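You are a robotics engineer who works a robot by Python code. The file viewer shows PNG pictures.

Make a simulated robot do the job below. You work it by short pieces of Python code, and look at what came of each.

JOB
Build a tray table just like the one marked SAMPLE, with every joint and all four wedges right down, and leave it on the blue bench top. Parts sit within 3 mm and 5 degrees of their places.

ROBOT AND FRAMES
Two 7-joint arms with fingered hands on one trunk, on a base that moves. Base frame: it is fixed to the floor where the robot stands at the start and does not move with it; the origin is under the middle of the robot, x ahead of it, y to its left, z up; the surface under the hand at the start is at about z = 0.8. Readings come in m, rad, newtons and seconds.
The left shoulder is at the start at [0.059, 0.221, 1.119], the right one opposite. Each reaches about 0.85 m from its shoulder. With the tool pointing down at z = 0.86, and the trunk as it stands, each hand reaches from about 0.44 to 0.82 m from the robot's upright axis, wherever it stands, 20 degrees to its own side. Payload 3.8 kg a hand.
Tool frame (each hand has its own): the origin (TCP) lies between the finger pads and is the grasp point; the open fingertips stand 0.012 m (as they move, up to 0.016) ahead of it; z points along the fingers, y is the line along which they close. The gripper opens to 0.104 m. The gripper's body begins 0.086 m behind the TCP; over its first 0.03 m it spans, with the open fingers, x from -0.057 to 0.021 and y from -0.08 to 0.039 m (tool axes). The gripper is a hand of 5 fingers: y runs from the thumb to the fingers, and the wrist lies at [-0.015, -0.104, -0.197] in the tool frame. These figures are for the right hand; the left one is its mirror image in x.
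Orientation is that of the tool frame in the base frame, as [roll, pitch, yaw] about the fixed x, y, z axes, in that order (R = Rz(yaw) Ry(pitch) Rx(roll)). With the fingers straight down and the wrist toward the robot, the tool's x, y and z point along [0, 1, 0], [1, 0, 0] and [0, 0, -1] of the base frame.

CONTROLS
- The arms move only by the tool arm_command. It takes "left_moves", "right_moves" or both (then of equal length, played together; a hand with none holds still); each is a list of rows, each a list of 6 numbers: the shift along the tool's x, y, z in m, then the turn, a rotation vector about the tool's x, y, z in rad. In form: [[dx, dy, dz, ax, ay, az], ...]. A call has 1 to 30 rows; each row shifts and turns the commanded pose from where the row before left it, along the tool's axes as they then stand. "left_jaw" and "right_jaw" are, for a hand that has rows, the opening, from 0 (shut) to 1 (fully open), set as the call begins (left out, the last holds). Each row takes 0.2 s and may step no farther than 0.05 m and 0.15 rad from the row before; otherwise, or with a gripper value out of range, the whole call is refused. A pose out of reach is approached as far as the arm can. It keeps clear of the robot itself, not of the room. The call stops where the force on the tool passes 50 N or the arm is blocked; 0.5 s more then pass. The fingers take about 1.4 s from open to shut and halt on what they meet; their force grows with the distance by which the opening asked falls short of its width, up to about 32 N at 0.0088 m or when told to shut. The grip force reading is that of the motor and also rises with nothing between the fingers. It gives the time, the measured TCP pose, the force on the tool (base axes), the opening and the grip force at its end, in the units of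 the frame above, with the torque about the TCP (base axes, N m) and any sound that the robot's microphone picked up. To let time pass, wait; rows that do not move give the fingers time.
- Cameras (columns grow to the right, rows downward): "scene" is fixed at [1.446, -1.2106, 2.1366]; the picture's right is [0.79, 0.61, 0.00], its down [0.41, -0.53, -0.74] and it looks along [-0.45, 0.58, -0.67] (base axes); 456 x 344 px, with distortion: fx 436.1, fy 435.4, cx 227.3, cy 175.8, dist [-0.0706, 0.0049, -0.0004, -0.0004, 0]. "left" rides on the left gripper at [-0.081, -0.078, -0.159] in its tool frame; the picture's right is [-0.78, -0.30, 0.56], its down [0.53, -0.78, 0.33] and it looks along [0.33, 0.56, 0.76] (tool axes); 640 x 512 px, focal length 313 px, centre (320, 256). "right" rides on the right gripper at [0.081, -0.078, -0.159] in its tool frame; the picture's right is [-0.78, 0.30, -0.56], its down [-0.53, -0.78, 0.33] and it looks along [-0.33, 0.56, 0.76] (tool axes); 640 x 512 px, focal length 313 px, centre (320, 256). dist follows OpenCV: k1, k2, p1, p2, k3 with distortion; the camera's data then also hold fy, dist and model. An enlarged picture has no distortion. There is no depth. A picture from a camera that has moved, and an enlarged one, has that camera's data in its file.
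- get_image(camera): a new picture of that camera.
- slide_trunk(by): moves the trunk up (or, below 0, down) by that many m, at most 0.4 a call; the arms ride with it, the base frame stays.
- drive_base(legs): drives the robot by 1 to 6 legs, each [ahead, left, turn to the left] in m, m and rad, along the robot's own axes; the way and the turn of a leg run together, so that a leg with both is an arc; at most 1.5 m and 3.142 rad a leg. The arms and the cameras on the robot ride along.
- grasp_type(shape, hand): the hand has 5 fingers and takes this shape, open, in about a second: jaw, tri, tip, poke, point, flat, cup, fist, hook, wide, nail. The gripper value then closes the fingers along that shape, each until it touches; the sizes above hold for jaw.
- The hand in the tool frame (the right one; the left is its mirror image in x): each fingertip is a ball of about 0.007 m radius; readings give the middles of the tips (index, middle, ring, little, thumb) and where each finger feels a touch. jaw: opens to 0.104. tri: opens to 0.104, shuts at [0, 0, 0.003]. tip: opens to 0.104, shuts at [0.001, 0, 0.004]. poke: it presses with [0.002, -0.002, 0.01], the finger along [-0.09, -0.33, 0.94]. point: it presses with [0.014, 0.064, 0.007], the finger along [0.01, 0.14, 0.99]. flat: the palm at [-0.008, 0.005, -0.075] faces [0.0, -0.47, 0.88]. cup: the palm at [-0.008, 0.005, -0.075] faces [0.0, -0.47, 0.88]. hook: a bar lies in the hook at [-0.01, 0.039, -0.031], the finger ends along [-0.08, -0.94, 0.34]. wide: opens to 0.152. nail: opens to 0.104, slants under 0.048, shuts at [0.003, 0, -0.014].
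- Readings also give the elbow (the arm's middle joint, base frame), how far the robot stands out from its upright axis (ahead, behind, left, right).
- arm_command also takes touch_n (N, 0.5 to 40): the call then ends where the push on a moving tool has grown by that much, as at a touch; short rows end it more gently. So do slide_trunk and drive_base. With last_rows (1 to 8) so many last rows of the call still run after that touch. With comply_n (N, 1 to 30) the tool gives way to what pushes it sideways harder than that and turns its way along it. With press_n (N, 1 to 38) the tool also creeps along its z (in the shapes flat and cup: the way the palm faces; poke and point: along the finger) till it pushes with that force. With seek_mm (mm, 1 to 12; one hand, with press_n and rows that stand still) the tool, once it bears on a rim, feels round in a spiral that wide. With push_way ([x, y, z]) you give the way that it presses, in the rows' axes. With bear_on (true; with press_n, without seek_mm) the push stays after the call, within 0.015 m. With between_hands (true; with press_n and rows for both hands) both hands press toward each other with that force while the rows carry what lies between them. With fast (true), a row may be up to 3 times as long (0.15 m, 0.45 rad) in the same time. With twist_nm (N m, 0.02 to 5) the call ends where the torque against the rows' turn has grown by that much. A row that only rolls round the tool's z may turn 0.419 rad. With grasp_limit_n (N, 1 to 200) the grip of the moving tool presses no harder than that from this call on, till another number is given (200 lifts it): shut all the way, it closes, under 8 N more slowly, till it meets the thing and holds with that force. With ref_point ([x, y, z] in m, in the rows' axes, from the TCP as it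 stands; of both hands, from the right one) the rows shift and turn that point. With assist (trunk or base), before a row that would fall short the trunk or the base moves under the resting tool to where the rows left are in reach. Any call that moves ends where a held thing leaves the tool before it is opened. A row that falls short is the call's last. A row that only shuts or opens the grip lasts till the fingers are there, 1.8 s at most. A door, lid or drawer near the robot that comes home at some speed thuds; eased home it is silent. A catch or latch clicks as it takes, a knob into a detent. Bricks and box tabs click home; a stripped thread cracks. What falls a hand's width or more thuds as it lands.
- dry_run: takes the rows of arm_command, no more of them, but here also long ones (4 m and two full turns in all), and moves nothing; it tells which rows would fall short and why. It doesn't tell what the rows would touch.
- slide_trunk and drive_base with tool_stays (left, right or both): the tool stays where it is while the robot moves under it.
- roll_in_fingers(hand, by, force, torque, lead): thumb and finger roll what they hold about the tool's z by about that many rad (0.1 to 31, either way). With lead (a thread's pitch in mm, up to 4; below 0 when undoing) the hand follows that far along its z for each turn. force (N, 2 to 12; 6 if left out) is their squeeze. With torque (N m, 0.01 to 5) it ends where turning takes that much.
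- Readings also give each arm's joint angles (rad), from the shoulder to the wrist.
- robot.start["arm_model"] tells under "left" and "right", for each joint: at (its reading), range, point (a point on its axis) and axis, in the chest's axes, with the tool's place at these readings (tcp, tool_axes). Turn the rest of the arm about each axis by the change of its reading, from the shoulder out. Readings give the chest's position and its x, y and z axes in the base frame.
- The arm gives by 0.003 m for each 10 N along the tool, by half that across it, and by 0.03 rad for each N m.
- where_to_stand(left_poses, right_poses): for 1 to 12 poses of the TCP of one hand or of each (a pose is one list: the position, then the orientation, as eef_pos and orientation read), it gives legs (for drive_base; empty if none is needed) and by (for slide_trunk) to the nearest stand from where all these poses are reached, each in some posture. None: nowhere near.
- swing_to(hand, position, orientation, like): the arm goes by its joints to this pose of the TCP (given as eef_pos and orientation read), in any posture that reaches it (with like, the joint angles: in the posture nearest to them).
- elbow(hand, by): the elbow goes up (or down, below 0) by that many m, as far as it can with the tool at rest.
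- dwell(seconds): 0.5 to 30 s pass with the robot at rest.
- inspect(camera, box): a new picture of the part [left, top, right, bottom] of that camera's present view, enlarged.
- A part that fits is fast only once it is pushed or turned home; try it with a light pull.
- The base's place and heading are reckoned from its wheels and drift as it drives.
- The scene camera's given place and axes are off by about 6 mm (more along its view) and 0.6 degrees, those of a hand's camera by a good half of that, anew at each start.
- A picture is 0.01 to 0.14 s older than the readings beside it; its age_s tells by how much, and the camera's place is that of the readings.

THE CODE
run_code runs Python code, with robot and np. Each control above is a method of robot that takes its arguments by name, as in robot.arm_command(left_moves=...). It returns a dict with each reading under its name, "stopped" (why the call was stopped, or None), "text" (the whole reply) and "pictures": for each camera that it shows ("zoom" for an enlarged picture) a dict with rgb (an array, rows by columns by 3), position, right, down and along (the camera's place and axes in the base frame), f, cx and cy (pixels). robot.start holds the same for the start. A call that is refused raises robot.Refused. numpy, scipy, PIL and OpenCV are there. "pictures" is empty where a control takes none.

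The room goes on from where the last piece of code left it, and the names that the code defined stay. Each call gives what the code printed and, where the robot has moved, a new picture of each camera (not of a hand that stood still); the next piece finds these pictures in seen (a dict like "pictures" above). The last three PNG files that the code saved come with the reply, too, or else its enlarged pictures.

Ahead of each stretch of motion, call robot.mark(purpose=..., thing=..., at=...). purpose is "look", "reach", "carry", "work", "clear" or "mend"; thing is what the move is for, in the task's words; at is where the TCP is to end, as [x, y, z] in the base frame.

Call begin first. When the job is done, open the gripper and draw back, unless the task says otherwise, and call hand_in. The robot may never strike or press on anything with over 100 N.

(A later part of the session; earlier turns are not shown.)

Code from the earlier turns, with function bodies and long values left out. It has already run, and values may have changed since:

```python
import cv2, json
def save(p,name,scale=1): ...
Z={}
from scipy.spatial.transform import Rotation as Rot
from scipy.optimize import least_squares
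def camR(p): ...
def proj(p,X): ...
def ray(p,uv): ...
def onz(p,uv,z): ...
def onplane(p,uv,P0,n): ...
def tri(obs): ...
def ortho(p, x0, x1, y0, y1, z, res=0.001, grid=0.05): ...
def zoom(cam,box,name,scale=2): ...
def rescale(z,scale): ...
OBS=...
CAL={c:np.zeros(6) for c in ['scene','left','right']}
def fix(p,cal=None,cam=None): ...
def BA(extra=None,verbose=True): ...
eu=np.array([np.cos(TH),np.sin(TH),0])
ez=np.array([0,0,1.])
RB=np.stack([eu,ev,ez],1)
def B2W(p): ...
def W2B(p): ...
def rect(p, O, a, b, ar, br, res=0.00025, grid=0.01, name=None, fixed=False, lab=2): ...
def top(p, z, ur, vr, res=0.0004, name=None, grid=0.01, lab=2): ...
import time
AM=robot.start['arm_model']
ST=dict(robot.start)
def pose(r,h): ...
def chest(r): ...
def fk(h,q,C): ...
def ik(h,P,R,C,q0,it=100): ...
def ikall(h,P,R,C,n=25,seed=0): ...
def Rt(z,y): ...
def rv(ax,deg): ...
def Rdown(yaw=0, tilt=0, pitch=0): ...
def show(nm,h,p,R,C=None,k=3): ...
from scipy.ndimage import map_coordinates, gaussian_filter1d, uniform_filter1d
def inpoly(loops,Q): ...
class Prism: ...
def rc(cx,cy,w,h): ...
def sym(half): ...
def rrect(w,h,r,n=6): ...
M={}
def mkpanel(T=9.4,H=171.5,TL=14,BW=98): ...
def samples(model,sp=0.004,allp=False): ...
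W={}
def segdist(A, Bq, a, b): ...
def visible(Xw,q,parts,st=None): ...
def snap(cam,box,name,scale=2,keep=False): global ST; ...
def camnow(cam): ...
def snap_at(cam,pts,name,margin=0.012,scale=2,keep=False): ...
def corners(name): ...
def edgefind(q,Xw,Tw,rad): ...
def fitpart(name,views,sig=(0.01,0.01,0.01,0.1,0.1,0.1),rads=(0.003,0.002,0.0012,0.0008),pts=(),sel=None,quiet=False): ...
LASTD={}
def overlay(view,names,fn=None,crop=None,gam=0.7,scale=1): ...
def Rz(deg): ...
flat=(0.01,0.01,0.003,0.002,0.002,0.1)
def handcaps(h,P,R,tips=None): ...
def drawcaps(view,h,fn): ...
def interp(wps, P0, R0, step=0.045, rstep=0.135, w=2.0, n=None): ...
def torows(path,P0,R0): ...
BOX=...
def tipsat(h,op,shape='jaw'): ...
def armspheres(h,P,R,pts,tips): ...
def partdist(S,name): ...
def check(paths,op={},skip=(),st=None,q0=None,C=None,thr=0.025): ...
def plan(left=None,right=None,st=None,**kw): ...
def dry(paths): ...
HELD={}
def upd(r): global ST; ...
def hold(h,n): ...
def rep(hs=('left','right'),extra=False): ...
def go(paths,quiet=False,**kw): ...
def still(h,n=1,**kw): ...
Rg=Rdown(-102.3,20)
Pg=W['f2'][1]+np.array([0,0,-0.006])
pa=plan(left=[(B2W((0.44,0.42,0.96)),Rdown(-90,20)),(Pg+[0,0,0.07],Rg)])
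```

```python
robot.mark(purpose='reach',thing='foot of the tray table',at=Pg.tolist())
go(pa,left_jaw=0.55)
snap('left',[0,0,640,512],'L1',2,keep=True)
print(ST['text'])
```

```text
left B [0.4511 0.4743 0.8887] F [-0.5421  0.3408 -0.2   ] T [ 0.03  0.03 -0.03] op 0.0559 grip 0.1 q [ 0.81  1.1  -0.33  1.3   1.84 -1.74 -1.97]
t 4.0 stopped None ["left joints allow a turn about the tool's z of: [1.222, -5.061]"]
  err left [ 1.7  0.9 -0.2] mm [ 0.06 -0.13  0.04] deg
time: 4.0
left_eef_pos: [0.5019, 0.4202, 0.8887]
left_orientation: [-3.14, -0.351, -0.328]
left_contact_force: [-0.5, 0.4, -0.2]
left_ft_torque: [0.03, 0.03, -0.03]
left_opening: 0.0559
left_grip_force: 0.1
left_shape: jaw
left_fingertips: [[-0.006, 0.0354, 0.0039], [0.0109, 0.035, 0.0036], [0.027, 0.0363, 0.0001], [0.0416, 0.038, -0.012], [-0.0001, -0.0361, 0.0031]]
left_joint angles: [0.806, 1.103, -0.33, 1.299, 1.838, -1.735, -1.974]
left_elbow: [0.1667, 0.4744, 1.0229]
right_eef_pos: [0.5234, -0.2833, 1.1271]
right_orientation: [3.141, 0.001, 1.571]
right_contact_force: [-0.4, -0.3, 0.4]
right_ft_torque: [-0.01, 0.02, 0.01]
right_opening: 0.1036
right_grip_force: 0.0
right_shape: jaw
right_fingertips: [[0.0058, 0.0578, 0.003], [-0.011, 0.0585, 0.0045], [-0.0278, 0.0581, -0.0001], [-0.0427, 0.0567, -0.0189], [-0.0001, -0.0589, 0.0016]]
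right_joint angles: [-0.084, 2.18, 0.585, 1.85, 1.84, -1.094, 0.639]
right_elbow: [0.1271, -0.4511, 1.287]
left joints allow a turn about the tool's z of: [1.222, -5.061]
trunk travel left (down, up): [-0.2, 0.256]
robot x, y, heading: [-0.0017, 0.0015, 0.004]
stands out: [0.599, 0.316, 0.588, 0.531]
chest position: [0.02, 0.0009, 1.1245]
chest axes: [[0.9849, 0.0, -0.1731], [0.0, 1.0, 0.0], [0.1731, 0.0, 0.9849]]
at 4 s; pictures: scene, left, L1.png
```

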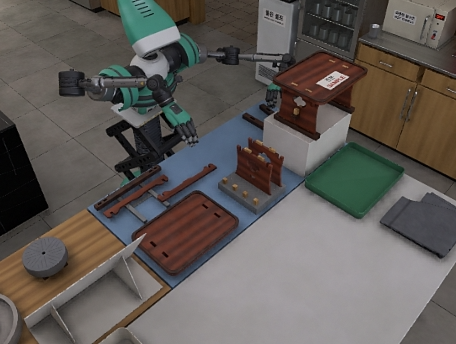

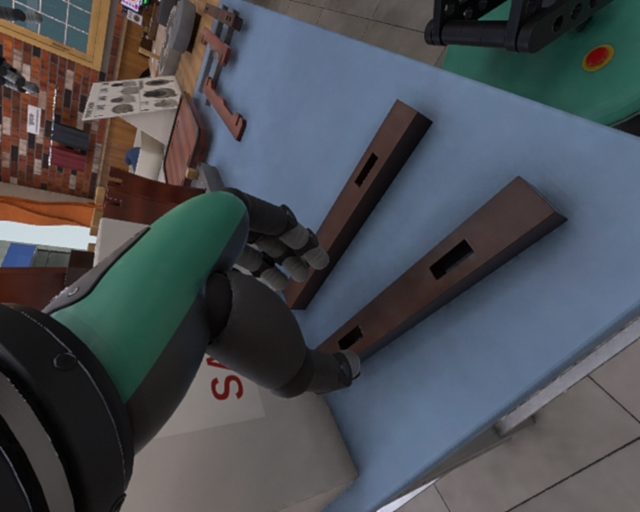

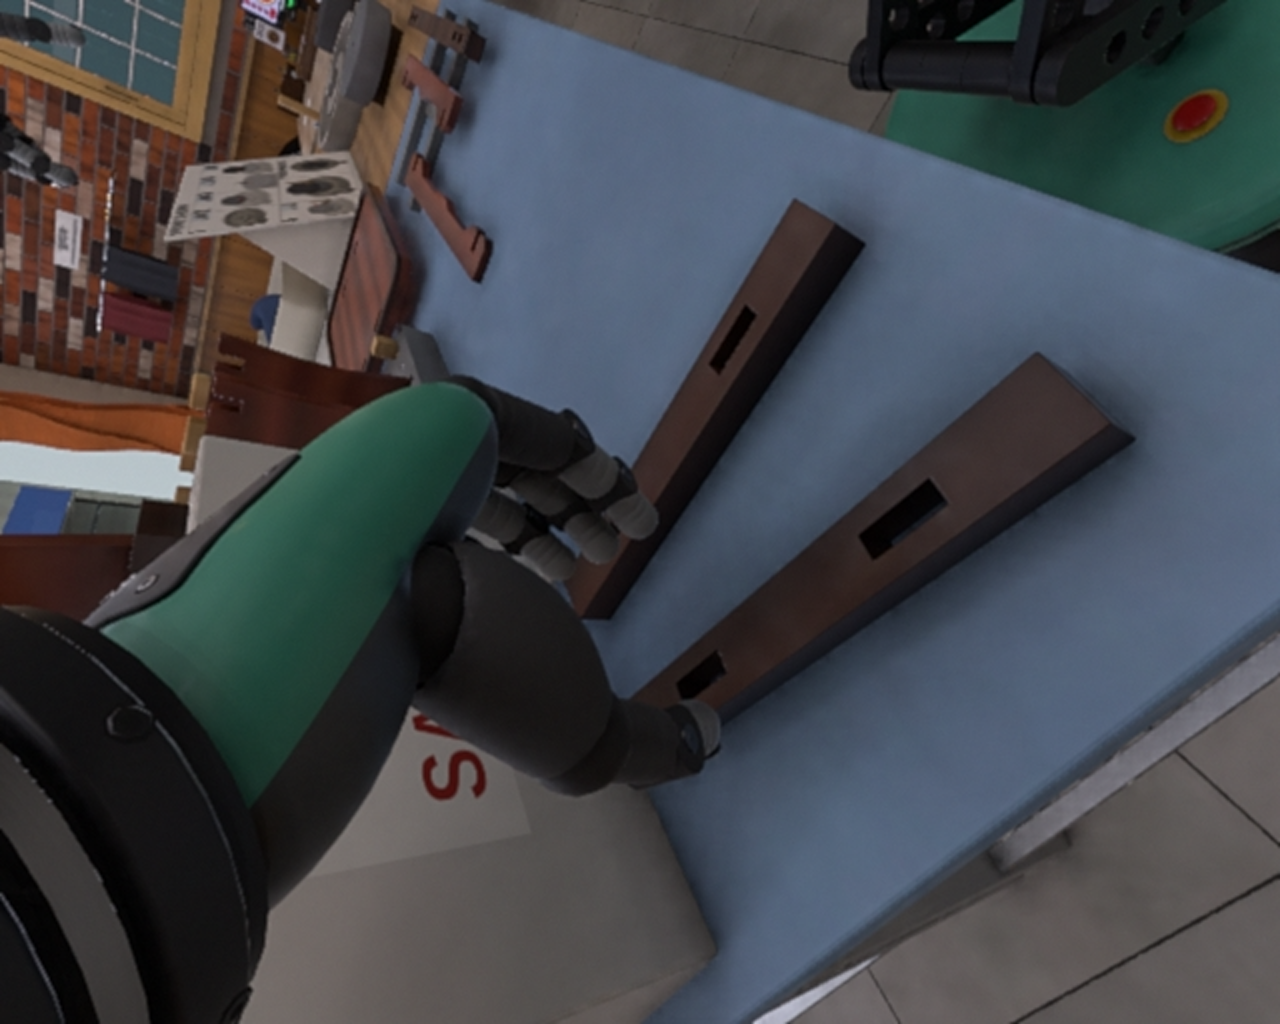

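```python
CALD={}
def keepcal(inst,name,views,sig=None,merge=False):
    D=[(n,)+d[1:] for n,d in zip(views,LASTD[name]) if d and len(d[1])]
    CALD[inst]=dict(P=W[name][1].copy(),R=W[name][2].copy(),D=D,flat=sig)
def jointcal():
    cams=['scene','left','right']; sig={'scene':[.004,.004,.008,.008,.008,.008],'left':[.0025]*3+[.004]*3,'right':[.0025]*3+[.004]*3}
    names=list(CALD)
    def res(v,rep_=False):
        cal={c:v[6*i:6*i+6] for i,c in enumerate(cams)}; F={}; r=[]; info=[]
        for j,nm in enumerate(names):
            I=CALD[nm]; u=v[18+6*j:24+6*j]; P=I['P']+u[:3]; R=Rot.from_rotvec(u[3:]).as_matrix()@I['R']
            for n,x,uv,nr,w,ppm in I['D']:
                if n not in F: F[n]=fix(Z[n],cal)
                e=((proj(F[n],x@R.T+P)-uv)*nr).sum(1)/ppm*1000; c=0.4
                r.append(np.sign(e)*c*np.sqrt(np.log1p((e/c)**2))*w/0.25*min(1,np.sqrt(12/len(e)))); info.append((nm,n,round(float(np.median(np.abs(e))),2)))
            r.append(u/np.array([.01]*3+[.05]*3))
            if I['flat'] is not None: r.append((R@np.array(I['flat'],float))[:2]/0.002)
        for c in cams: r.append(cal[c]/sig[c])
        return info if rep_ else np.concatenate(r)
    s=least_squares(res,np.concatenate([CAL[c] for c in cams]+[np.zeros(6)]*len(names)),x_scale=0.001,max_nfev=40)
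    for i,c in enumerate(cams): CAL[c]=s.x[6*i:6*i+6].copy()
    for j,nm in enumerate(names):
        I=CALD[nm]; u=s.x[18+6*j:24+6*j]; I['P']=I['P']+u[:3]; I['R']=Rot.from_rotvec(u[3:]).as_matrix()@I['R']; s.x[18+6*j:24+6*j]=0
    cov=np.linalg.inv(s.jac.T@s.jac); print({c:np.round(CAL[c]*1000,1).tolist() for c in cams}); print('sd',np.round(np.sqrt(np.diag(cov))[:18]*1000,1))
    return res(s.x,True)
OBS['f1_nr'].append(('L1',(745,306))); OBS['f1_nl'].append(('L1',(757,313))); OBS['f1_fl'].append(('L1',(718,374))); OBS['f1_fr'].append(('L1',(708,365)))
OBS['f2_nr'].append(('L1',(930,478))); OBS['f2_nl'].append(('L1',(947,502))); OBS['f2_fl'].append(('L1',(873,560))); OBS['f2_fr'].append(('L1',(859,537)))
OBS['f1c1']=[('s13',(147,468)),('L1',(796,199))]; OBS['f1c2']=[('s13',(241,414)),('L1',(837,222))]
OBS['f2c1']=[('s13',(551,244)),('L1',(1037,351))]; OBS['f2c2']=[('s13',(655,202)),('L1',(1112,421))]
PT=BA(verbose=False); print(CAL)
for k in list(OBS)[-14:]: print(k,W2B(PT[k]),np.round(np.array(tri([(fix(Z[n]),uv) for n,uv in OBS[k]])[1])*1000,1))
snap_at('left',np.r_[corners('a1'),corners('a2'),corners('str')],'L2')
snap_at('left',corners('f1'),'L3'); snap_at('left',corners('f2'),'L4')
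SETS={'pA':['s9','r1','l4'],'pB':['s9','r1','l4'],'f1':['s13','l5','L3'],'f2':['s13','l5','L4'],'a1':['s15','r2','L2'],'a2':['s10','r2','L2'],'str':['s10','L2']}
FL={'pA':(0,0,1),'pB':(0,0,1),'f1':(0,0,1),'f2':(0,0,1),'a2':(1,0,0),'str':(0,0,1)}
for it in range(2):
    for n,vs in SETS.items(): fitpart(n,vs,quiet=it==0); keepcal(n,n,vs,FL.get(n))
    inf=jointcal()
    for n in SETS: W[n]=(W[n][0],CALD[n]['P'],CALD[n]['R'])
print(inf)
for n in SETS: print(n,W2B(W[n][1]))
overlay('L1',['f1','f2','a1','pB'],'a',scale=0.8);
```

```text
{'scene': array([ 0.0002, -0.0002,  0.0046, -0.0126,  0.0019,  0.0035]), 'left': array([-0.0012,  0.0032, -0.004 ,  0.001 , -0.0011, -0.0017]), 'right': array([ 0.0014,  0.0014,  0.0055, -0.0009,  0.0023, -0.0021])}
f1_nr [0.3711 0.3619 0.8251] [0.3 0.4 0.6]
f1_nl [0.3711 0.3718 0.8253] [0.1 0.1 0.2]
f1_fl [0.4023 0.3707 0.8255] [0.3 0.3 0.5]
f1_fr [0.402  0.3607 0.825 ] [0.2 0.3 0.2]
f2_nr [0.3777 0.4817 0.8247] [0.1 0.1 0.1]
f2_nl [0.3797 0.4916 0.8252] [0.4 0.4 0.2]
f2_fl [0.41   0.4853 0.8252] [0.1 0.4 0.3]
f2_fr [0.4078 0.4754 0.8245] [0.2 0.1 0.1]
sm_foot_fr [0.8439 0.2394 1.0232] [0.2 0.2]
sm_box_fr [0.8346 0.2097 1.    ] [0.2 0.2]
f1c1 [0.326  0.3545 0.8243] [0.4 0.4]
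f1c2 [0.3268 0.3837 0.8247] [0.1 0.1]
f2c1 [0.3322 0.4816 0.8247] [0. 0.]
f2c2 [0.3381 0.5104 0.8249] [0.3 0.3]
{'scene': [-2.7, -2.7, 1.6, -14.4, 2.6, 3.1], 'left': [0.1, 3.0, -5.4, 0.6, -1.2, -2.2], 'right': [3.5, 2.7, 5.2, -1.6, 0.4, -2.0]}
sd [2.8 2.3 1.4 1.  1.3 1.4 1.1 0.8 1.3 1.5 0.8 1.3 1.  1.  1.4 1.7 1.4 1.6]
pA B [ 0.7155 -0.0037  0.8247] rpy [-0.04  0.12  0.1 ] [('s9', 342, 0.2), ('r1', 329, 0.16), ('l4', 323, 0.15)]
pB B [0.7154 0.0665 0.8247] rpy [0.07 0.15 0.1 ] [('s9', 265, 0.13), ('r1', 283, 0.17), ('l4', 314, 0.17)]
f1 B [0.4403 0.3641 0.8232] rpy [-0.44 -0.01 -2.04] [('s13', 143, 0.14), ('l5', 97, 0.18), ('L3', 175, 0.12)]
f2 B [0.4462 0.4723 0.8225] rpy [  0.12   0.14 -12.09] [('s13', 109, 0.16), ('l5', 106, 0.16), ('L4', 216, 0.15)]
a1 B [ 0.51   -0.1754  0.815 ] rpy [-80.26  87.2  -80.14] [('s15', 308, 0.13), ('r2', 255, 0.2), ('L2', 296, 0.28)]
a2 B [ 0.3856 -0.3845  0.8214] rpy [-57.73 -89.93  57.76] [('s10', 339, 0.11), ('r2', 87, 0.27), ('L2', 189, 0.21)]
str B [ 0.3405 -0.3792  0.8267] rpy [-0.22 -0.37  1.23] [('s10', 327, 0.1), ('L2', 68, 0.33)]
{'scene': [-2.9, -2.7, 1.5, -14.5, 2.7, 3.1], 'left': [0.3, 3.0, -5.3, 0.6, -1.2, -2.2], 'right': [3.5, 2.8, 5.3, -1.6, 0.5, -2.2]}
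sd [2.8 2.3 1.4 1.  1.3 1.4 1.1 0.8 1.3 1.5 0.8 1.3 1.  1.  1.4 1.6 1.4 1.6]
[('pA', 's9', 0.22), ('pA', 'r1', 0.18), ('pA', 'l4', 0.18), ('pB', 's9', 0.12), ('pB', 'r1', 0.19), ('pB', 'l4', 0.17), ('f1', 's13', 0.23), ('f1', 'l5', 0.17), ('f1', 'L3', 0.17), ('f2', 's13', 0.15), ('f2', 'l5', 0.19), ('f2', 'L4', 0.16), ('a1', 's15', 0.14), ('a1', 'r2', 0.19), ('a1', 'L2', 0.27), ('a2', 's10', 0.15), ('a2', 'r2', 0.25), ('a2', 'L2', 0.21), ('str', 's10', 0.2), ('str', 'L2', 0.31)]
pA [ 0.7156 -0.0038  0.8246]
pB [0.7155 0.0664 0.8245]
f1 [0.4403 0.3641 0.823 ]
f2 [0.4462 0.4724 0.8223]
a1 [ 0.51   -0.1755  0.8148]
a2 [ 0.3856 -0.3847  0.8213]
str [ 0.3404 -0.3794  0.8265]
at 4 s; pictures: a.png
```

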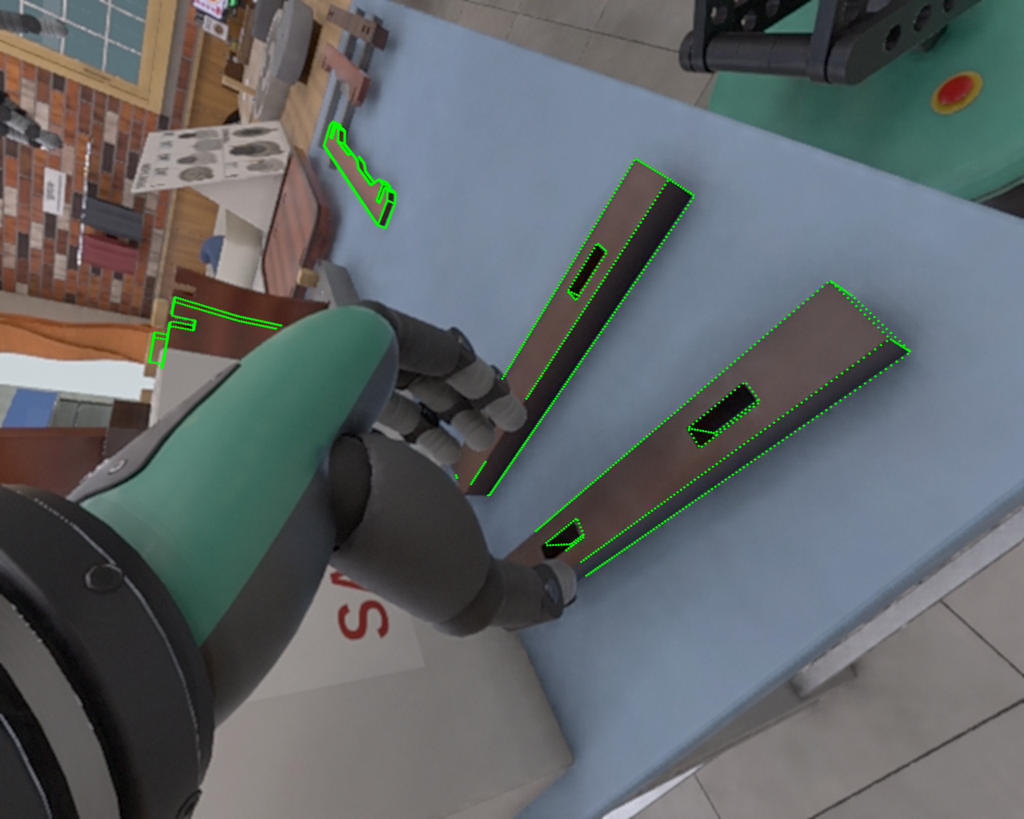

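```python
Rg=Rdown(-102.1,20); Pg=B2W((0.4465,0.4724,0.8178))
pa=plan(left=[(Pg,Rg,0.025)])
go(pa)
still('left',1,left_jaw=0.0)
print([l for l in ST['text'].split('\n') if l.startswith('left')][4:9])
snap_at('left',corners('f2'),'L5'); snap_at('scene',np.r_[corners('f2'),corners('f1')],'S16')
fitpart('f2',['L5','S16'],(0.01,0.01,0.003,0.05,0.02,0.1))
P,R=pose(ST,'left'); print('in hand',R.T@(W['f2'][1]-P))
overlay('L5',['f2'],'a',scale=0.6);
```

```text
left B [0.4459 0.4733 0.8181] F [-0.5534  0.4402  0.3   ] T [-0.03 -0.02  0.02] op 0.0564 grip 0.1 q [ 0.67  1.07 -0.33  1.27  1.81 -1.62 -2.08]
t 5.5 stopped None ["left joints allow a turn about the tool's z of: [1.222, -1.571]"]
  err left [-0.6  0.9  0.3] mm [ 0.09 -0.25 -0.08] deg
left B [0.4465 0.472  0.8191] F [ 0.278  -0.6729  0.1   ] T [ 0.01 -0.15  0.  ] op 0.0197 grip 31.5 q [ 0.67  1.07 -0.33  1.27  1.81 -1.62 -2.08]
t 7.6 stopped None ['left_touch: [[-0.0002, 0.0137, 0.0048], [0.0102, 0.0126, 0.0036], [0.0245, 0.0116, 0.006], -, [-0.0021, -0.0162, 0.0037]]', "left joints allow a turn about the tool's z of: [1.222, -1.571]"]
['left_ft_torque: [-0.01, -0.15, 0.0]', 'left_opening: 0.0197', 'left_grip_force: 31.5', 'left_shape: jaw', 'left_fingertips: [[-0.0012, 0.0182, 0.0031], [0.0107, 0.0171, 0.0039], [0.0262, 0.0133, -0.0014], [0.0428, 0.0128, -0.0125], [-0.003, -0.0198, 0.0028]]']
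f2 B [0.4485 0.4738 0.8231] rpy [ 0.27  0.01 -7.03] [('L5', 94, 0.07), ('S16', 49, 0.16)]
in hand [ 0.0028 -0.0022 -0.0032]
at 8 s; pictures: scene, left, a.png
```

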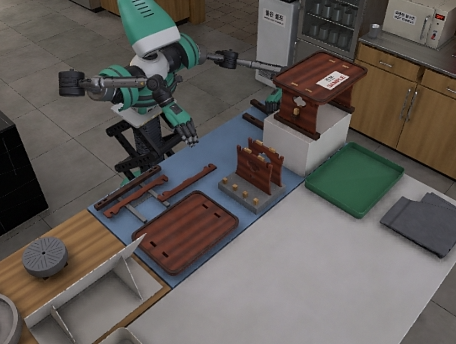

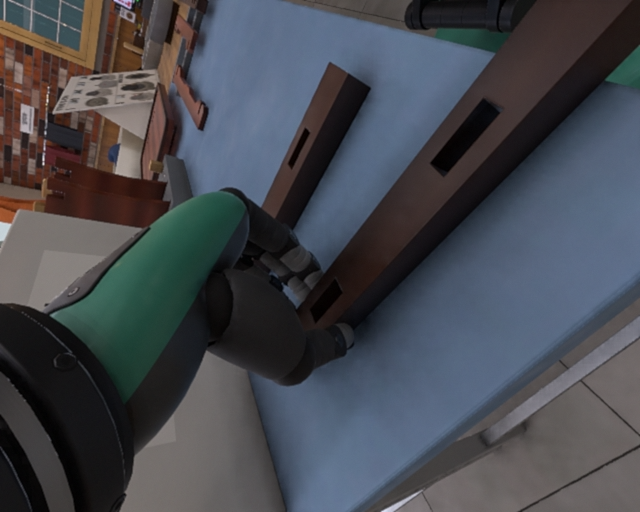

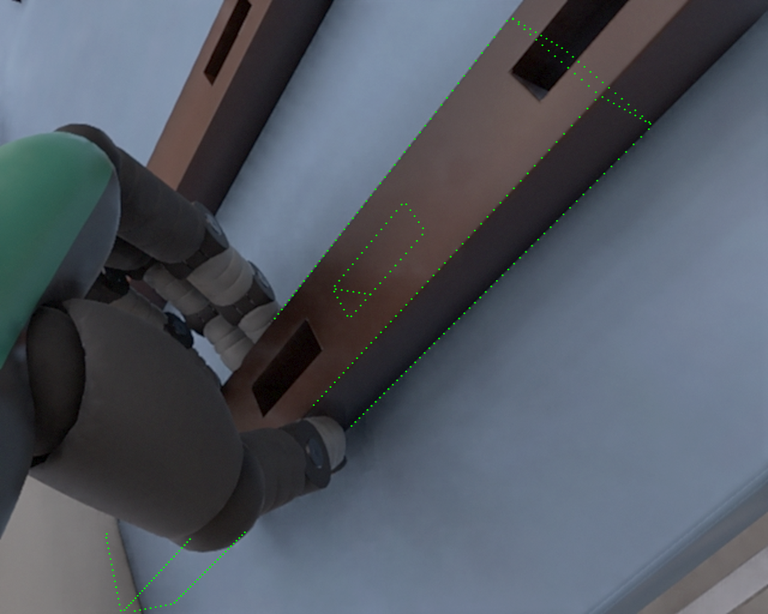

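```python
overlay('S16',['f2','f1'],'a')
snap('left',[0,0,640,512],'L6',1.5); overlay('L6',['f2','f1'],'b')
print(Z['L5']['position'],Z['L6']['position'],Z['L5']['f'],Z['L5']['cx'],Z['L5']['cy'],Z['L5']['rgb'].shape)
```

```text
[0.3965 0.5353 0.9392] [0.3965 0.5353 0.9392] 1123.8 455.5 453.3 (1024, 1280, 3)
at 8 s; pictures: a.png, b.png
```

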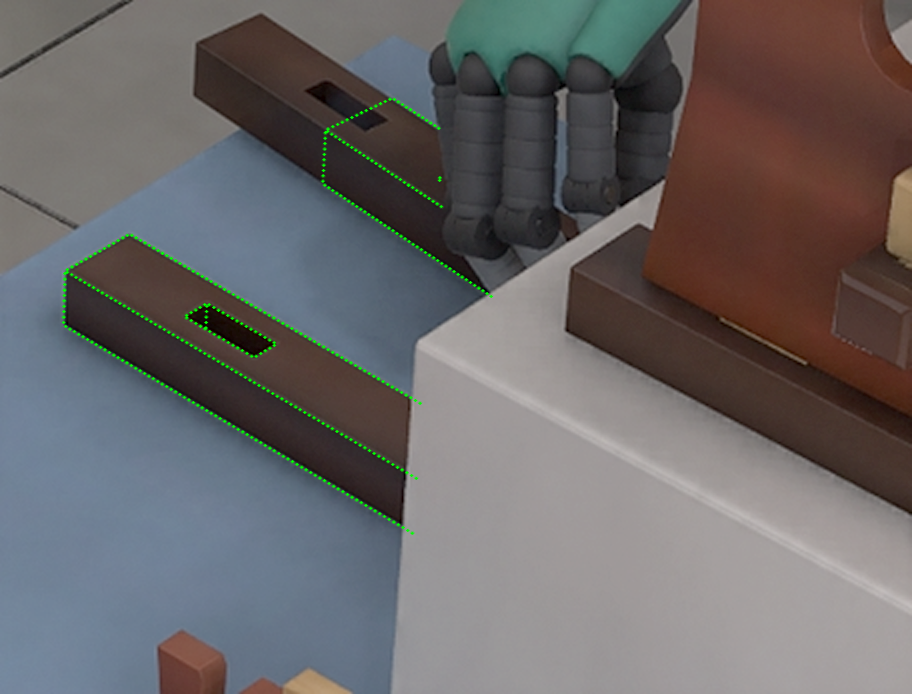

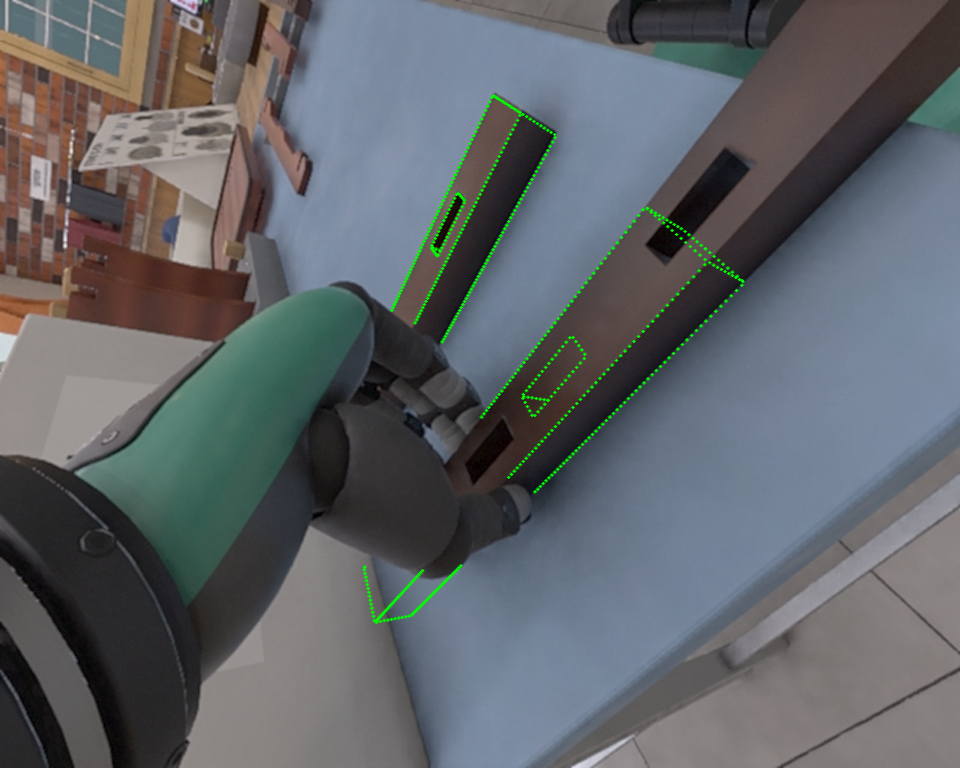

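```python
pts=[('L6',(-70.5,-5.25,0),(725,149)),('L6',(-70.5,5.25,0),(750,169)),('L6',(-39.5,5.25,0),(667,264)),('L6',(-39.5,-5.25,0),(646,245)),('L6',(39.5,-5.25,0),(503,419)),('L6',(39.5,5.25,0),(514,438)),('L6',(70.5,5.25,0),(473,484)),('S16',(-115,-15,0),(196,44)),('S16',(-115,15,0),(262,14))]
fitpart('f2',['L6','S16'],(0.1,0.1,0.003,0.05,0.02,0.1),rads=(),pts=pts)
fitpart('f2',['L6','S16'],(0.01,0.01,0.003,0.05,0.02,0.1))
hold('left','f2'); print(HELD['left'][1])
P,R=pose(ST,'left')
robot.mark(purpose='carry',thing='foot of the tray table',at=B2W((0.49,0.04,0.818)).tolist())
go(plan(left=[(P+[0,0,0.06],R,0.02)]))
snap('left',[0,0,640,512],'L7',1.5); snap_at('scene',corners('f2'),'S17')
overlay('L7',['f2','f1'],'a',scale=0.8); overlay('S17',['f2','f1'],'b',scale=0.8);
```

```text
f2 B [0.3819 0.4825 0.8234] rpy [-0.68 -0.62 -7.13] 
f2 B [0.3827 0.4819 0.8232] rpy [-0.43 -0.12 -7.06] [('L6', 160, 0.09), ('S16', 128, 0.17)]
[-0.0591  0.0038 -0.0262]
left B [0.4458 0.4728 0.8783] F [-0.5848 -0.1673 -0.3   ] T [-0.04 -0.02  0.01] op 0.0178 grip 32.0 q [ 0.75  1.12 -0.32  1.32  1.85 -1.7  -1.99]
t 9.2 stopped None ['left_touch: [[-0.0053, 0.0131, 0.0041], [0.0118, 0.0139, 0.0035], [0.0274, 0.0144, 0.0074], -, [0.003, -0.0182, 0.0035]]', "left joints allow a turn about the tool's z of: [1.396, -4.538]"]
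  err left [-0.7  0.8 -0.8] mm [ 0.02  0.11 -0.  ] deg
at 9 s; pictures: scene, left, a.png, b.png
```

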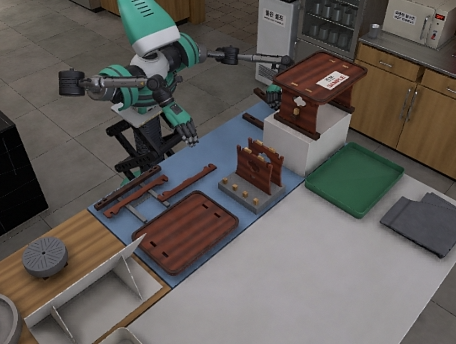

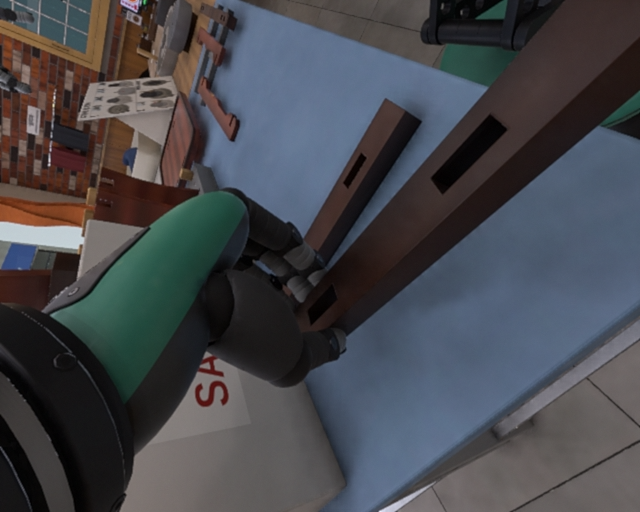

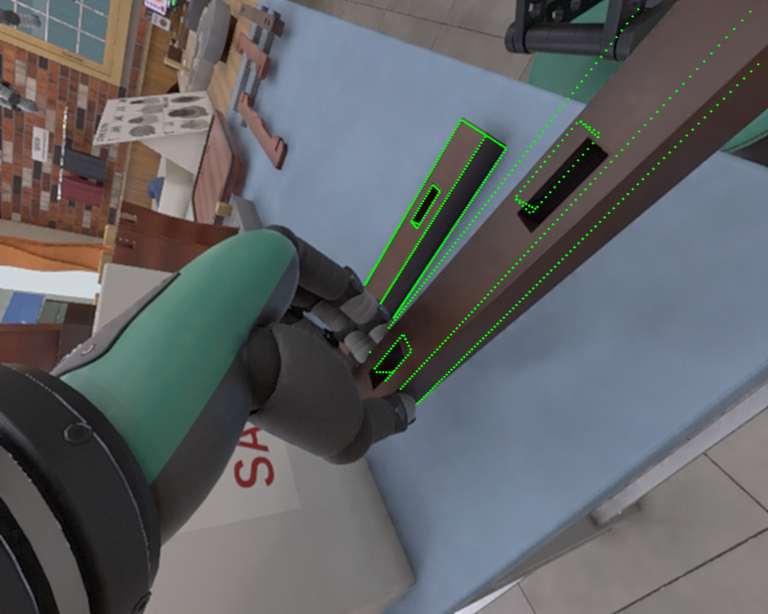

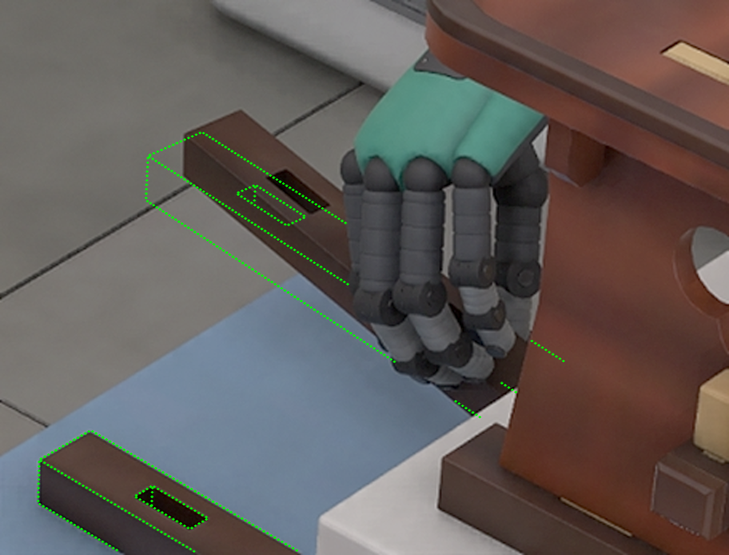

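```python
def sc(uv,s): return (uv[0]/s,uv[1]/s)
pts=[('L7',(-70.5,-5.25,0),sc((589,137),.8)),('L7',(-70.5,5.25,0),sc((608,156),.8)),('L7',(-39.5,5.25,0),sc((530,232),.8)),('L7',(-39.5,-5.25,0),sc((517,214),.8)),('S17',(-115,-15,0),sc((184,135),.8)),('S17',(-115,15,0),sc((241,110),.8))]
fitpart('f2',['L7','S17'],(0.02,0.02,0.02,0.1,0.1,0.2),rads=(),pts=pts)
fitpart('f2',['L7','S17'],(0.01,0.01,0.01,0.05,0.05,0.1))
hold('left','f2'); print(HELD['left'][1],np.degrees(Rot.from_matrix(HELD['left'][2]).as_euler('xyz')))
overlay('L7',['f2','f1'],'a',scale=0.7)
def toolfor(h,Pp,Rp):
    n,p,R_=HELD[h]; R=Rp@R_.T; return Pp-R@p,R
YAW=-2.04; RT=Rz(YAW); tu,tv=RT[:,0],RT[:,1]
F1=W['f1'][1].copy(); F1[2]=0.8228
F2=F1-tv*0.3225
Pt,Rt_=toolfor('left',F2,RT); print(W2B(Pt))
P,R=pose(ST,'left')
pa=plan(left=[(Pt+[0,0,0.055],Rt_),(Pt+[0,0,0.012],Rt_,0.02)])
check(pa,skip=['f2']); dry(pa);
```

```text
f2 B [0.3853 0.4855 0.8854] rpy [  4.3    1.36 -13.91] 
f2 B [0.3876 0.487  0.8855] rpy [  3.02   2.16 -12.31] [('L7', 156, 0.15), ('S17', 127, 0.19)]
[-0.0538 -0.0015 -0.0275] [-177.2061  -22.3251    0.098 ]
[0.4889 0.038  0.8179]
rows 14 ikerr {'left': np.float64(0.0)} margin {'left': 0.33} {'left': [0.84, 0.51, -0.84, 1.86, 1.12, -1.16, -0.92]}
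  close: {('left', 'bench'): (0.013, 'i', 13)}
DRY every row is in reach
left fingertips at the last pose, as now bent (base frame): [[0.486, -0.034, 0.826], [0.501, -0.037, 0.832], [0.515, -0.035, 0.841], [0.524, -0.034, 0.858], [0.498, 0.003, 0.828]]
at 9 s; pictures: scene, a.png
```

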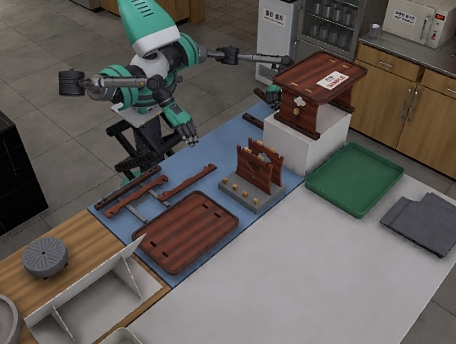

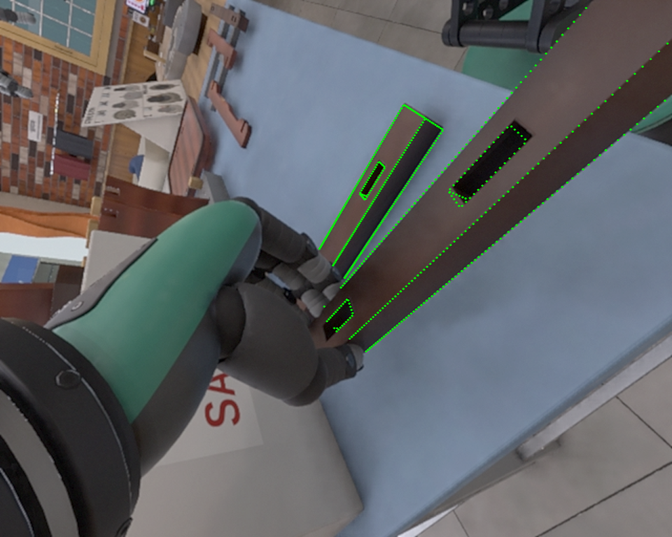

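```python
robot.mark(purpose='carry',thing='foot of the tray table',at=Pt.tolist())
go(pa)
def look(name,cams,tag,pts=None,margin=0.012):
    out=[]
    for c in cams:
        n=tag+c[0]
        if snap_at(c,corners(name) if pts is None else pts,n,margin) is not None: out.append(n)
    return out
vs=look('f2',['left','scene'],'A1')
fitpart('f2',vs,(0.01,0.01,0.01,0.05,0.05,0.1)); keepcal('f2_air','f2',vs)
hold('left','f2'); print(HELD['left'][1],np.degrees(Rot.from_matrix(HELD['left'][2]).as_euler('xyz')))
def pair(views,names,fn='a',h=520):
    ims=[overlay(v,names) for v in views]; ims=[cv2.resize(i,(int(i.shape[1]*h/i.shape[0]),h),interpolation=cv2.INTER_AREA) for i in ims]; save(np.concatenate(ims,1),fn+'.png')
pair(vs,['f2','f1','a1'])
```

```text
left B [0.4908 0.039  0.83  ] F [ 0.0994  0.0113 -0.1   ] T [-0.02 -0.08 -0.01] op 0.0177 grip 31.9 q [ 0.84  0.51 -0.82  1.86  1.12 -1.17 -0.92]
t 12.5 stopped None ['left_touch: [[-0.0086, 0.0118, 0.0036], [0.0109, 0.0131, 0.0027], [0.0273, 0.0144, 0.0084], -, [0.0008, -0.0171, 0.0031]]', "left joints allow a turn about the tool's z of: [2.793, -1.92]"]
  err left [1.9 1.  0.1] mm [-0.22  0.29  0.15] deg
f2 B [0.4283 0.0416 0.8337] rpy [ 1.84  0.93 -0.03] [('A1l', 67, 0.37), ('A1s', 127, 0.14)]
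[-0.0566 -0.0005 -0.027 ] [-174.3682  -22.8568   -1.9549]
at 13 s; pictures: scene, left, a.png
```

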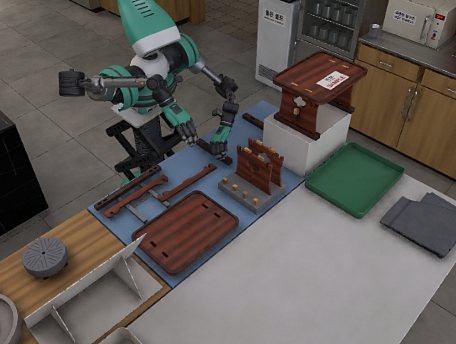

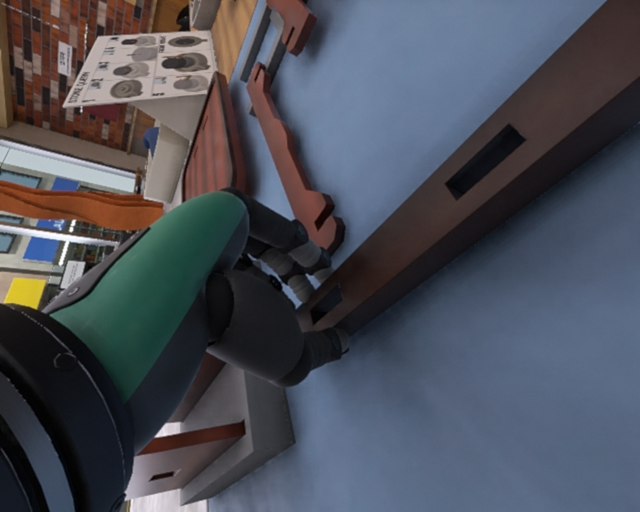

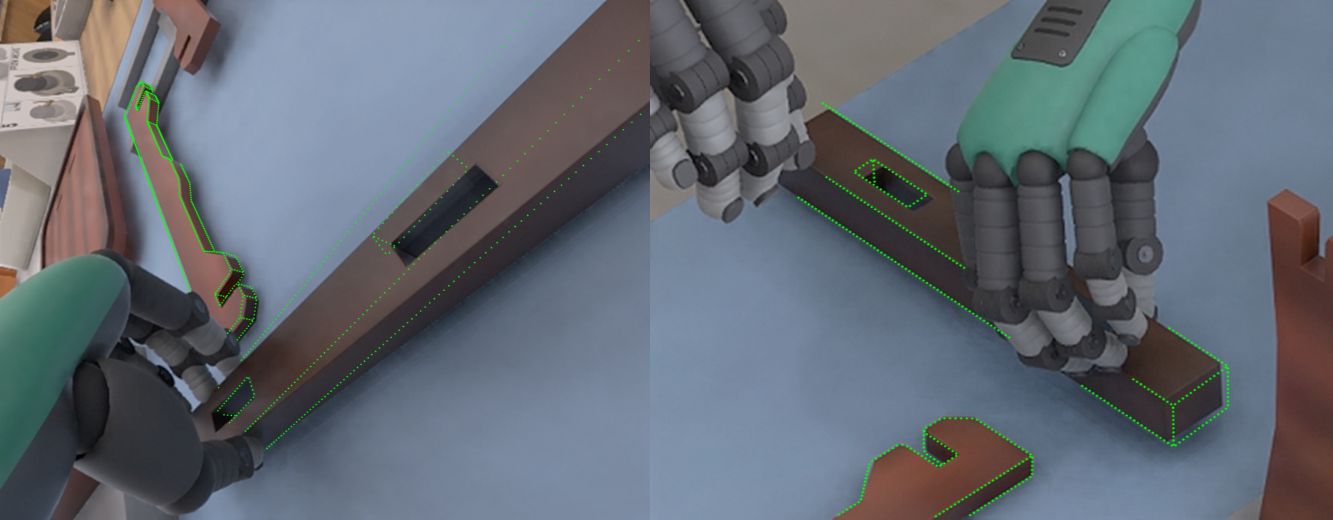

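```python
CALD.pop('f2_air')
def score(name):
    mk,P,R=W[name]; s=0
    for d in LASTD[name]:
        if d and len(d[1]):
            e=((proj(d[0],d[1]@R.T+P)-d[2])*d[3]).sum(1)/d[5]*1000; s+=(np.exp(-(e/0.3)**2)*d[4]).sum()
    return s
def multifit(name,views,pivot,axes,sig=(0.01,0.01,0.01,0.1,0.1,0.1),shifts=((0,0,0),),sel=None):
    mk,P0,R0=W[name]; best=None; import itertools
    for angs in itertools.product(*[a[1] for a in axes]):
        for sh in shifts:
            Q=np.eye(3)
            for (ax,_),a in zip(axes,angs): Q=rv(ax,a)@Q
            W[name]=(mk,pivot+Q@(P0-pivot)+np.array(sh),Q@R0); fitpart(name,views,sig,rads=(0.003,0.0015,0.001),quiet=True,sel=sel); s=score(name)
            if best is None or s>best[0]: best=(s,W[name])
    W[name]=best[1]; fitpart(name,views,sig,rads=(0.0015,0.001,0.0008),sel=sel); print('  score',round(score(name)))
t=time.time()
s1=520/1024; s2=520/694
pts=[('A1l',(-70.5,-5.25,0),sc((478,164),s1)),('A1l',(-70.5,5.25,0),sc((499,185),s1)),('A1l',(-39.5,5.25,0),sc((406,267),s1)),('A1l',(-39.5,-5.25,0),sc((390,245),s1)),('A1s',(115,-15,0),sc((1172-650,393),s2)),('A1s',(115,15,0),sc((1220-650,363),s2))]
fitpart('f2',vs,(0.02,0.02,0.02,0.1,0.1,0.2),rads=(),pts=pts); fitpart('f2',vs); print(score('f2'),time.time()-t)
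hold('left','f2'); print(HELD['left'][1],np.degrees(Rot.from_matrix(HELD['left'][2]).as_euler('xyz')))
print('near end bottom z',(W['f2'][1]+W['f2'][2]@[-0.115,0,-0.0215]))
pair(vs,['f2','f1','a1'])
```

```text
f2 B [0.4267 0.0458 0.8317] rpy [-4.88 -1.66 -2.38] 
f2 B [0.4272 0.0441 0.8307] rpy [ 1.71 -2.4  -2.7 ] [('A1l', 166, 0.04), ('A1s', 147, 0.12)]
227.92521145817884 0.3723735809326172
[-0.0588 -0.003  -0.0248] [-175.6466  -19.6804    1.1018]
near end bottom z [0.317  0.0143 0.8045]
at 13 s; pictures: a.png
```

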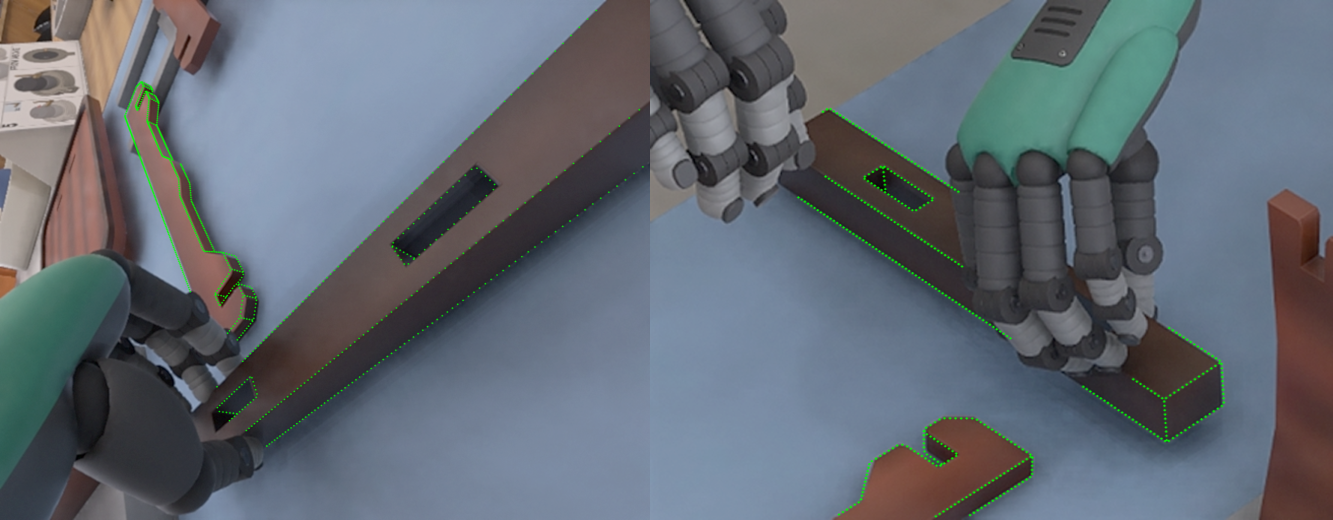

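```python
keepcal('f2_air','f2',vs)
Pt,Rt_=toolfor('left',F2,RT)
go(plan(left=[(Pt+[0,0,0.003],Rt_,0.008),(Pt+[0,0,-0.005],Rt_,0.003)],w=1),touch_n=3)
vs=look('f2',['left','scene'],'A2'); fitpart('f2',vs)
print(W2B(F2))
```

```text
left B [0.492  0.0358 0.8193] F [-0.1648 -0.3207  0.7   ] T [-0.01 -0.09 -0.04] op 0.0178 grip 31.7 q [ 0.83  0.49 -0.82  1.81  1.16 -1.16 -0.93]
t 14.0 stopped stopped in row 5 (left hand): the force on the tool changed by as much as was asked; the commanded pose now lies on the row's line, as far along as the tool got ['left_touch: [[-0.0074, 0.0126, 0.004], [0.0122, 0.0134, 0.003], [0.0285, 0.0118, 0.0076], -, [0.0005, -0.0169, 0.0022]]', "left joints allow a turn about the tool's z of: [2.793, -2.094]", "stopped in row 5 (left hand): the force on the tool changed by as much as was asked; the commanded pose now lies on the row's line, as far along as the tool got"]
  err left [-0.4 -1.6  4.9] mm [ 0.05 -0.01  0.11] deg
f2 B [0.429  0.0403 0.8219] rpy [-0.06  0.06 -1.35] [('A2l', 164, 0.08), ('A2s', 152, 0.12)]
[0.4288 0.0418 0.8228]
at 14 s; pictures: scene, left, 066_zoom.png, 068_zoom.png
```

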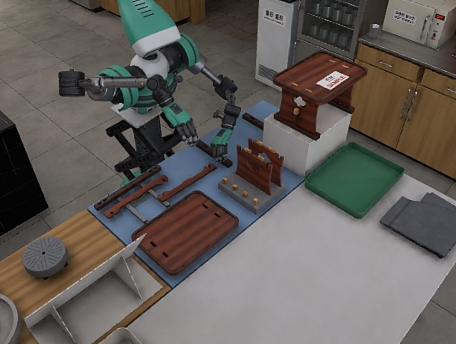

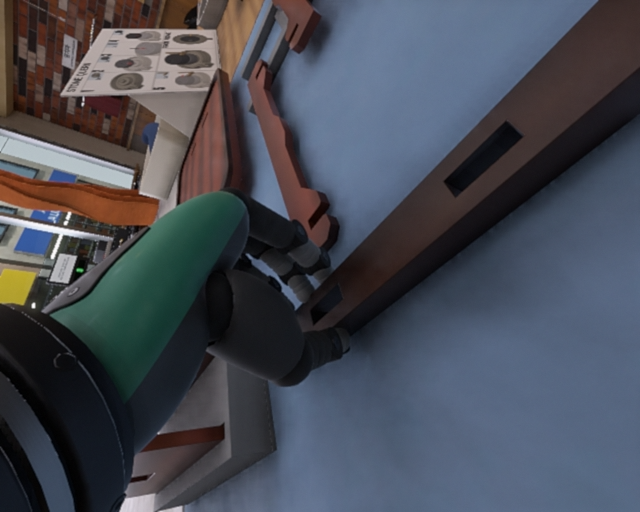

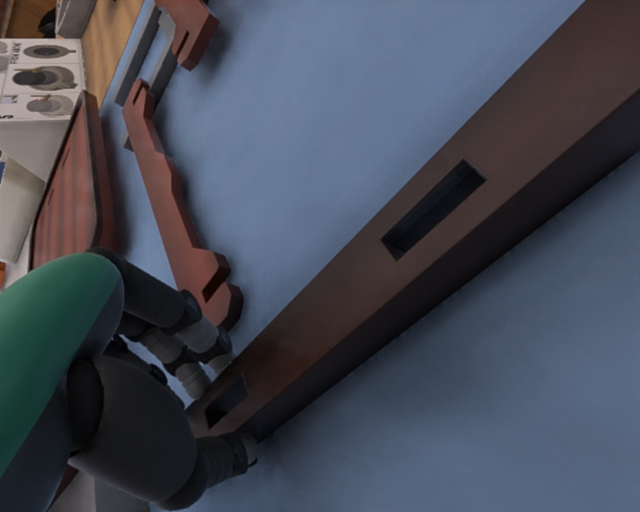

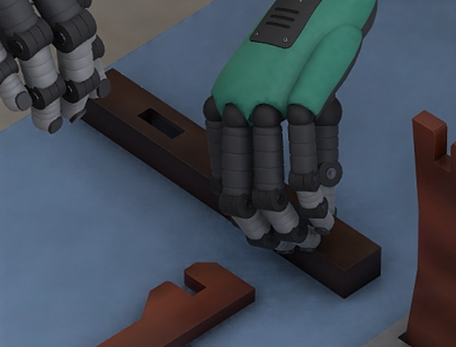

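```python
keepcal('f2_set','f2',vs,(0,0,1))
HELD.pop('left'); BOX['bench']=((0.293,-0.58,0.7),(0.85,0.58,0.8005))
PA,RA=W['pA'][1:]
Rg=Rdown(-90,28); Pg=PA+RA@[-0.002,0,0.1715-0.013]
P,R=pose(ST,'left')
pa=plan(left=[(P+[0,0,0.05],R,0.03),(B2W((0.56,0.01,1.02)),Rg),(Pg+[0,0,0.055]-eu*0.015,Rg)])
q=check(pa,{'left':0.45},skip=['f2'],thr=0.08); dry(pa)
st2=dict(ST); st2['left_eef_pos']=pa['left'][-1][0]; st2['left_orientation']=Rot.from_matrix(Rg).as_euler('xyz')
pb=plan(left=[(Pg,Rg,0.02)],st=st2); check(pb,{'left':0.35},q0=q,thr=0.08);
```

```text
rows 11 ikerr {'left': np.float64(0.0001)} margin {'left': 0.31} {'left': [1.66, -0.09, -0.75, 0.64, 1.23, -1.28, -1.29]}
  close: {('left', 'bench'): (0.012, 'th', 0), ('left', 'sample'): (0.06, 'wrist', 8), ('left', 'rack'): (0.075, 'l', 0), ('left', 'pA'): (0.023, 'i', 8), ('left', 'pB'): (0.029, 'th', 8), ('left', 'a1'): (0.015, 'i', 0)}
DRY every row is in reach
left fingertips at the last pose, as now bent (base frame): [[0.686, -0.098, 1.031], [0.702, -0.101, 1.041], [0.717, -0.099, 1.052], [0.724, -0.099, 1.069], [0.698, -0.062, 1.036]]
rows 5 ikerr {'left': np.float64(0.0001)} margin {'left': 0.26} {'left': [1.62, -0.14, -0.75, 0.51, 1.24, -1.19, -1.4]}
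  close: {('left', 'sample'): (0.061, 'forearm', 2), ('left', 'pA'): (0.012, 'i', 4), ('left', 'pB'): (0.02, 'th', 4)}
at 14 s; pictures: scene
```

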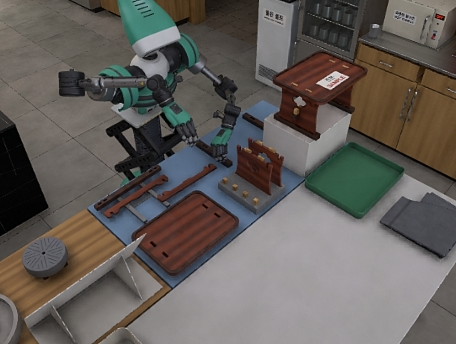

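```python
robot.mark(purpose='clear',thing='foot of the tray table',at=(P+[0,0,0.05]).tolist())
still('left',1,left_jaw=0.45)
robot.mark(purpose='reach',thing='side panel',at=Pg.tolist())
P,R=pose(ST,'left')
pa=plan(left=[(P+[0,0,0.05],R,0.03),(B2W((0.56,0.01,1.025)),Rg),(Pg+[0,0,0.055]-eu*0.015,Rg)])
go(pa)
r=robot.grasp_type(shape='tri',hand='left'); upd(r); print(ST['left_fingertips'])
v1=look('pA',['left','scene'],'A3'); fitpart('pA',v1); keepcal('pA2','pA',v1,(0,0,1))
v2=look('f2',['scene'],'A4'); fitpart('f2',v2,(0.01,0.01,0.0003,0.002,0.002,0.1))
pair([v1[0],v2[0]],['pA','pB','f2'])
```

```text
left B [0.4919 0.0361 0.8188] F [-0.1761 -0.2214  0.1   ] T [-0.    0.02 -0.01] op 0.0467 grip 0.1 q [ 0.83  0.49 -0.82  1.81  1.16 -1.16 -0.93]
t 15.6 stopped None ["left joints allow a turn about the tool's z of: [2.793, -2.094]"]
left B [ 0.6972 -0.0054  1.0392] F [ 0.9169 -0.0968 -0.5   ] T [ 0.01  0.02 -0.01] op 0.0467 grip 0.0 q [ 1.67 -0.08 -0.8   0.65  1.28 -1.27 -1.27]
t 18.3 stopped None ["left joints allow a turn about the tool's z of: [0.0, -2.618]"]
  err left [-1.6 -1.7  1.1] mm [ 0.23  0.15 -0.02] deg
[[-0.0089, 0.0589, 0.0037], [0.0086, 0.0583, 0.0047], [0.0236, -0.0073, -0.0523], [0.0371, -0.0087, -0.0581], [-0.0005, -0.0584, 0.0017]]
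pA B [0.7119 0.0011 0.8222] rpy [0.77 0.71 0.08] [('A3l', 271, 0.19), ('A3s', 282, 0.24)]
f2 B [0.4286 0.0402 0.8218] rpy [-0.06  0.07 -1.39] [('A4s', 236, 0.2)]
at 19 s; pictures: scene, left, a.png
```

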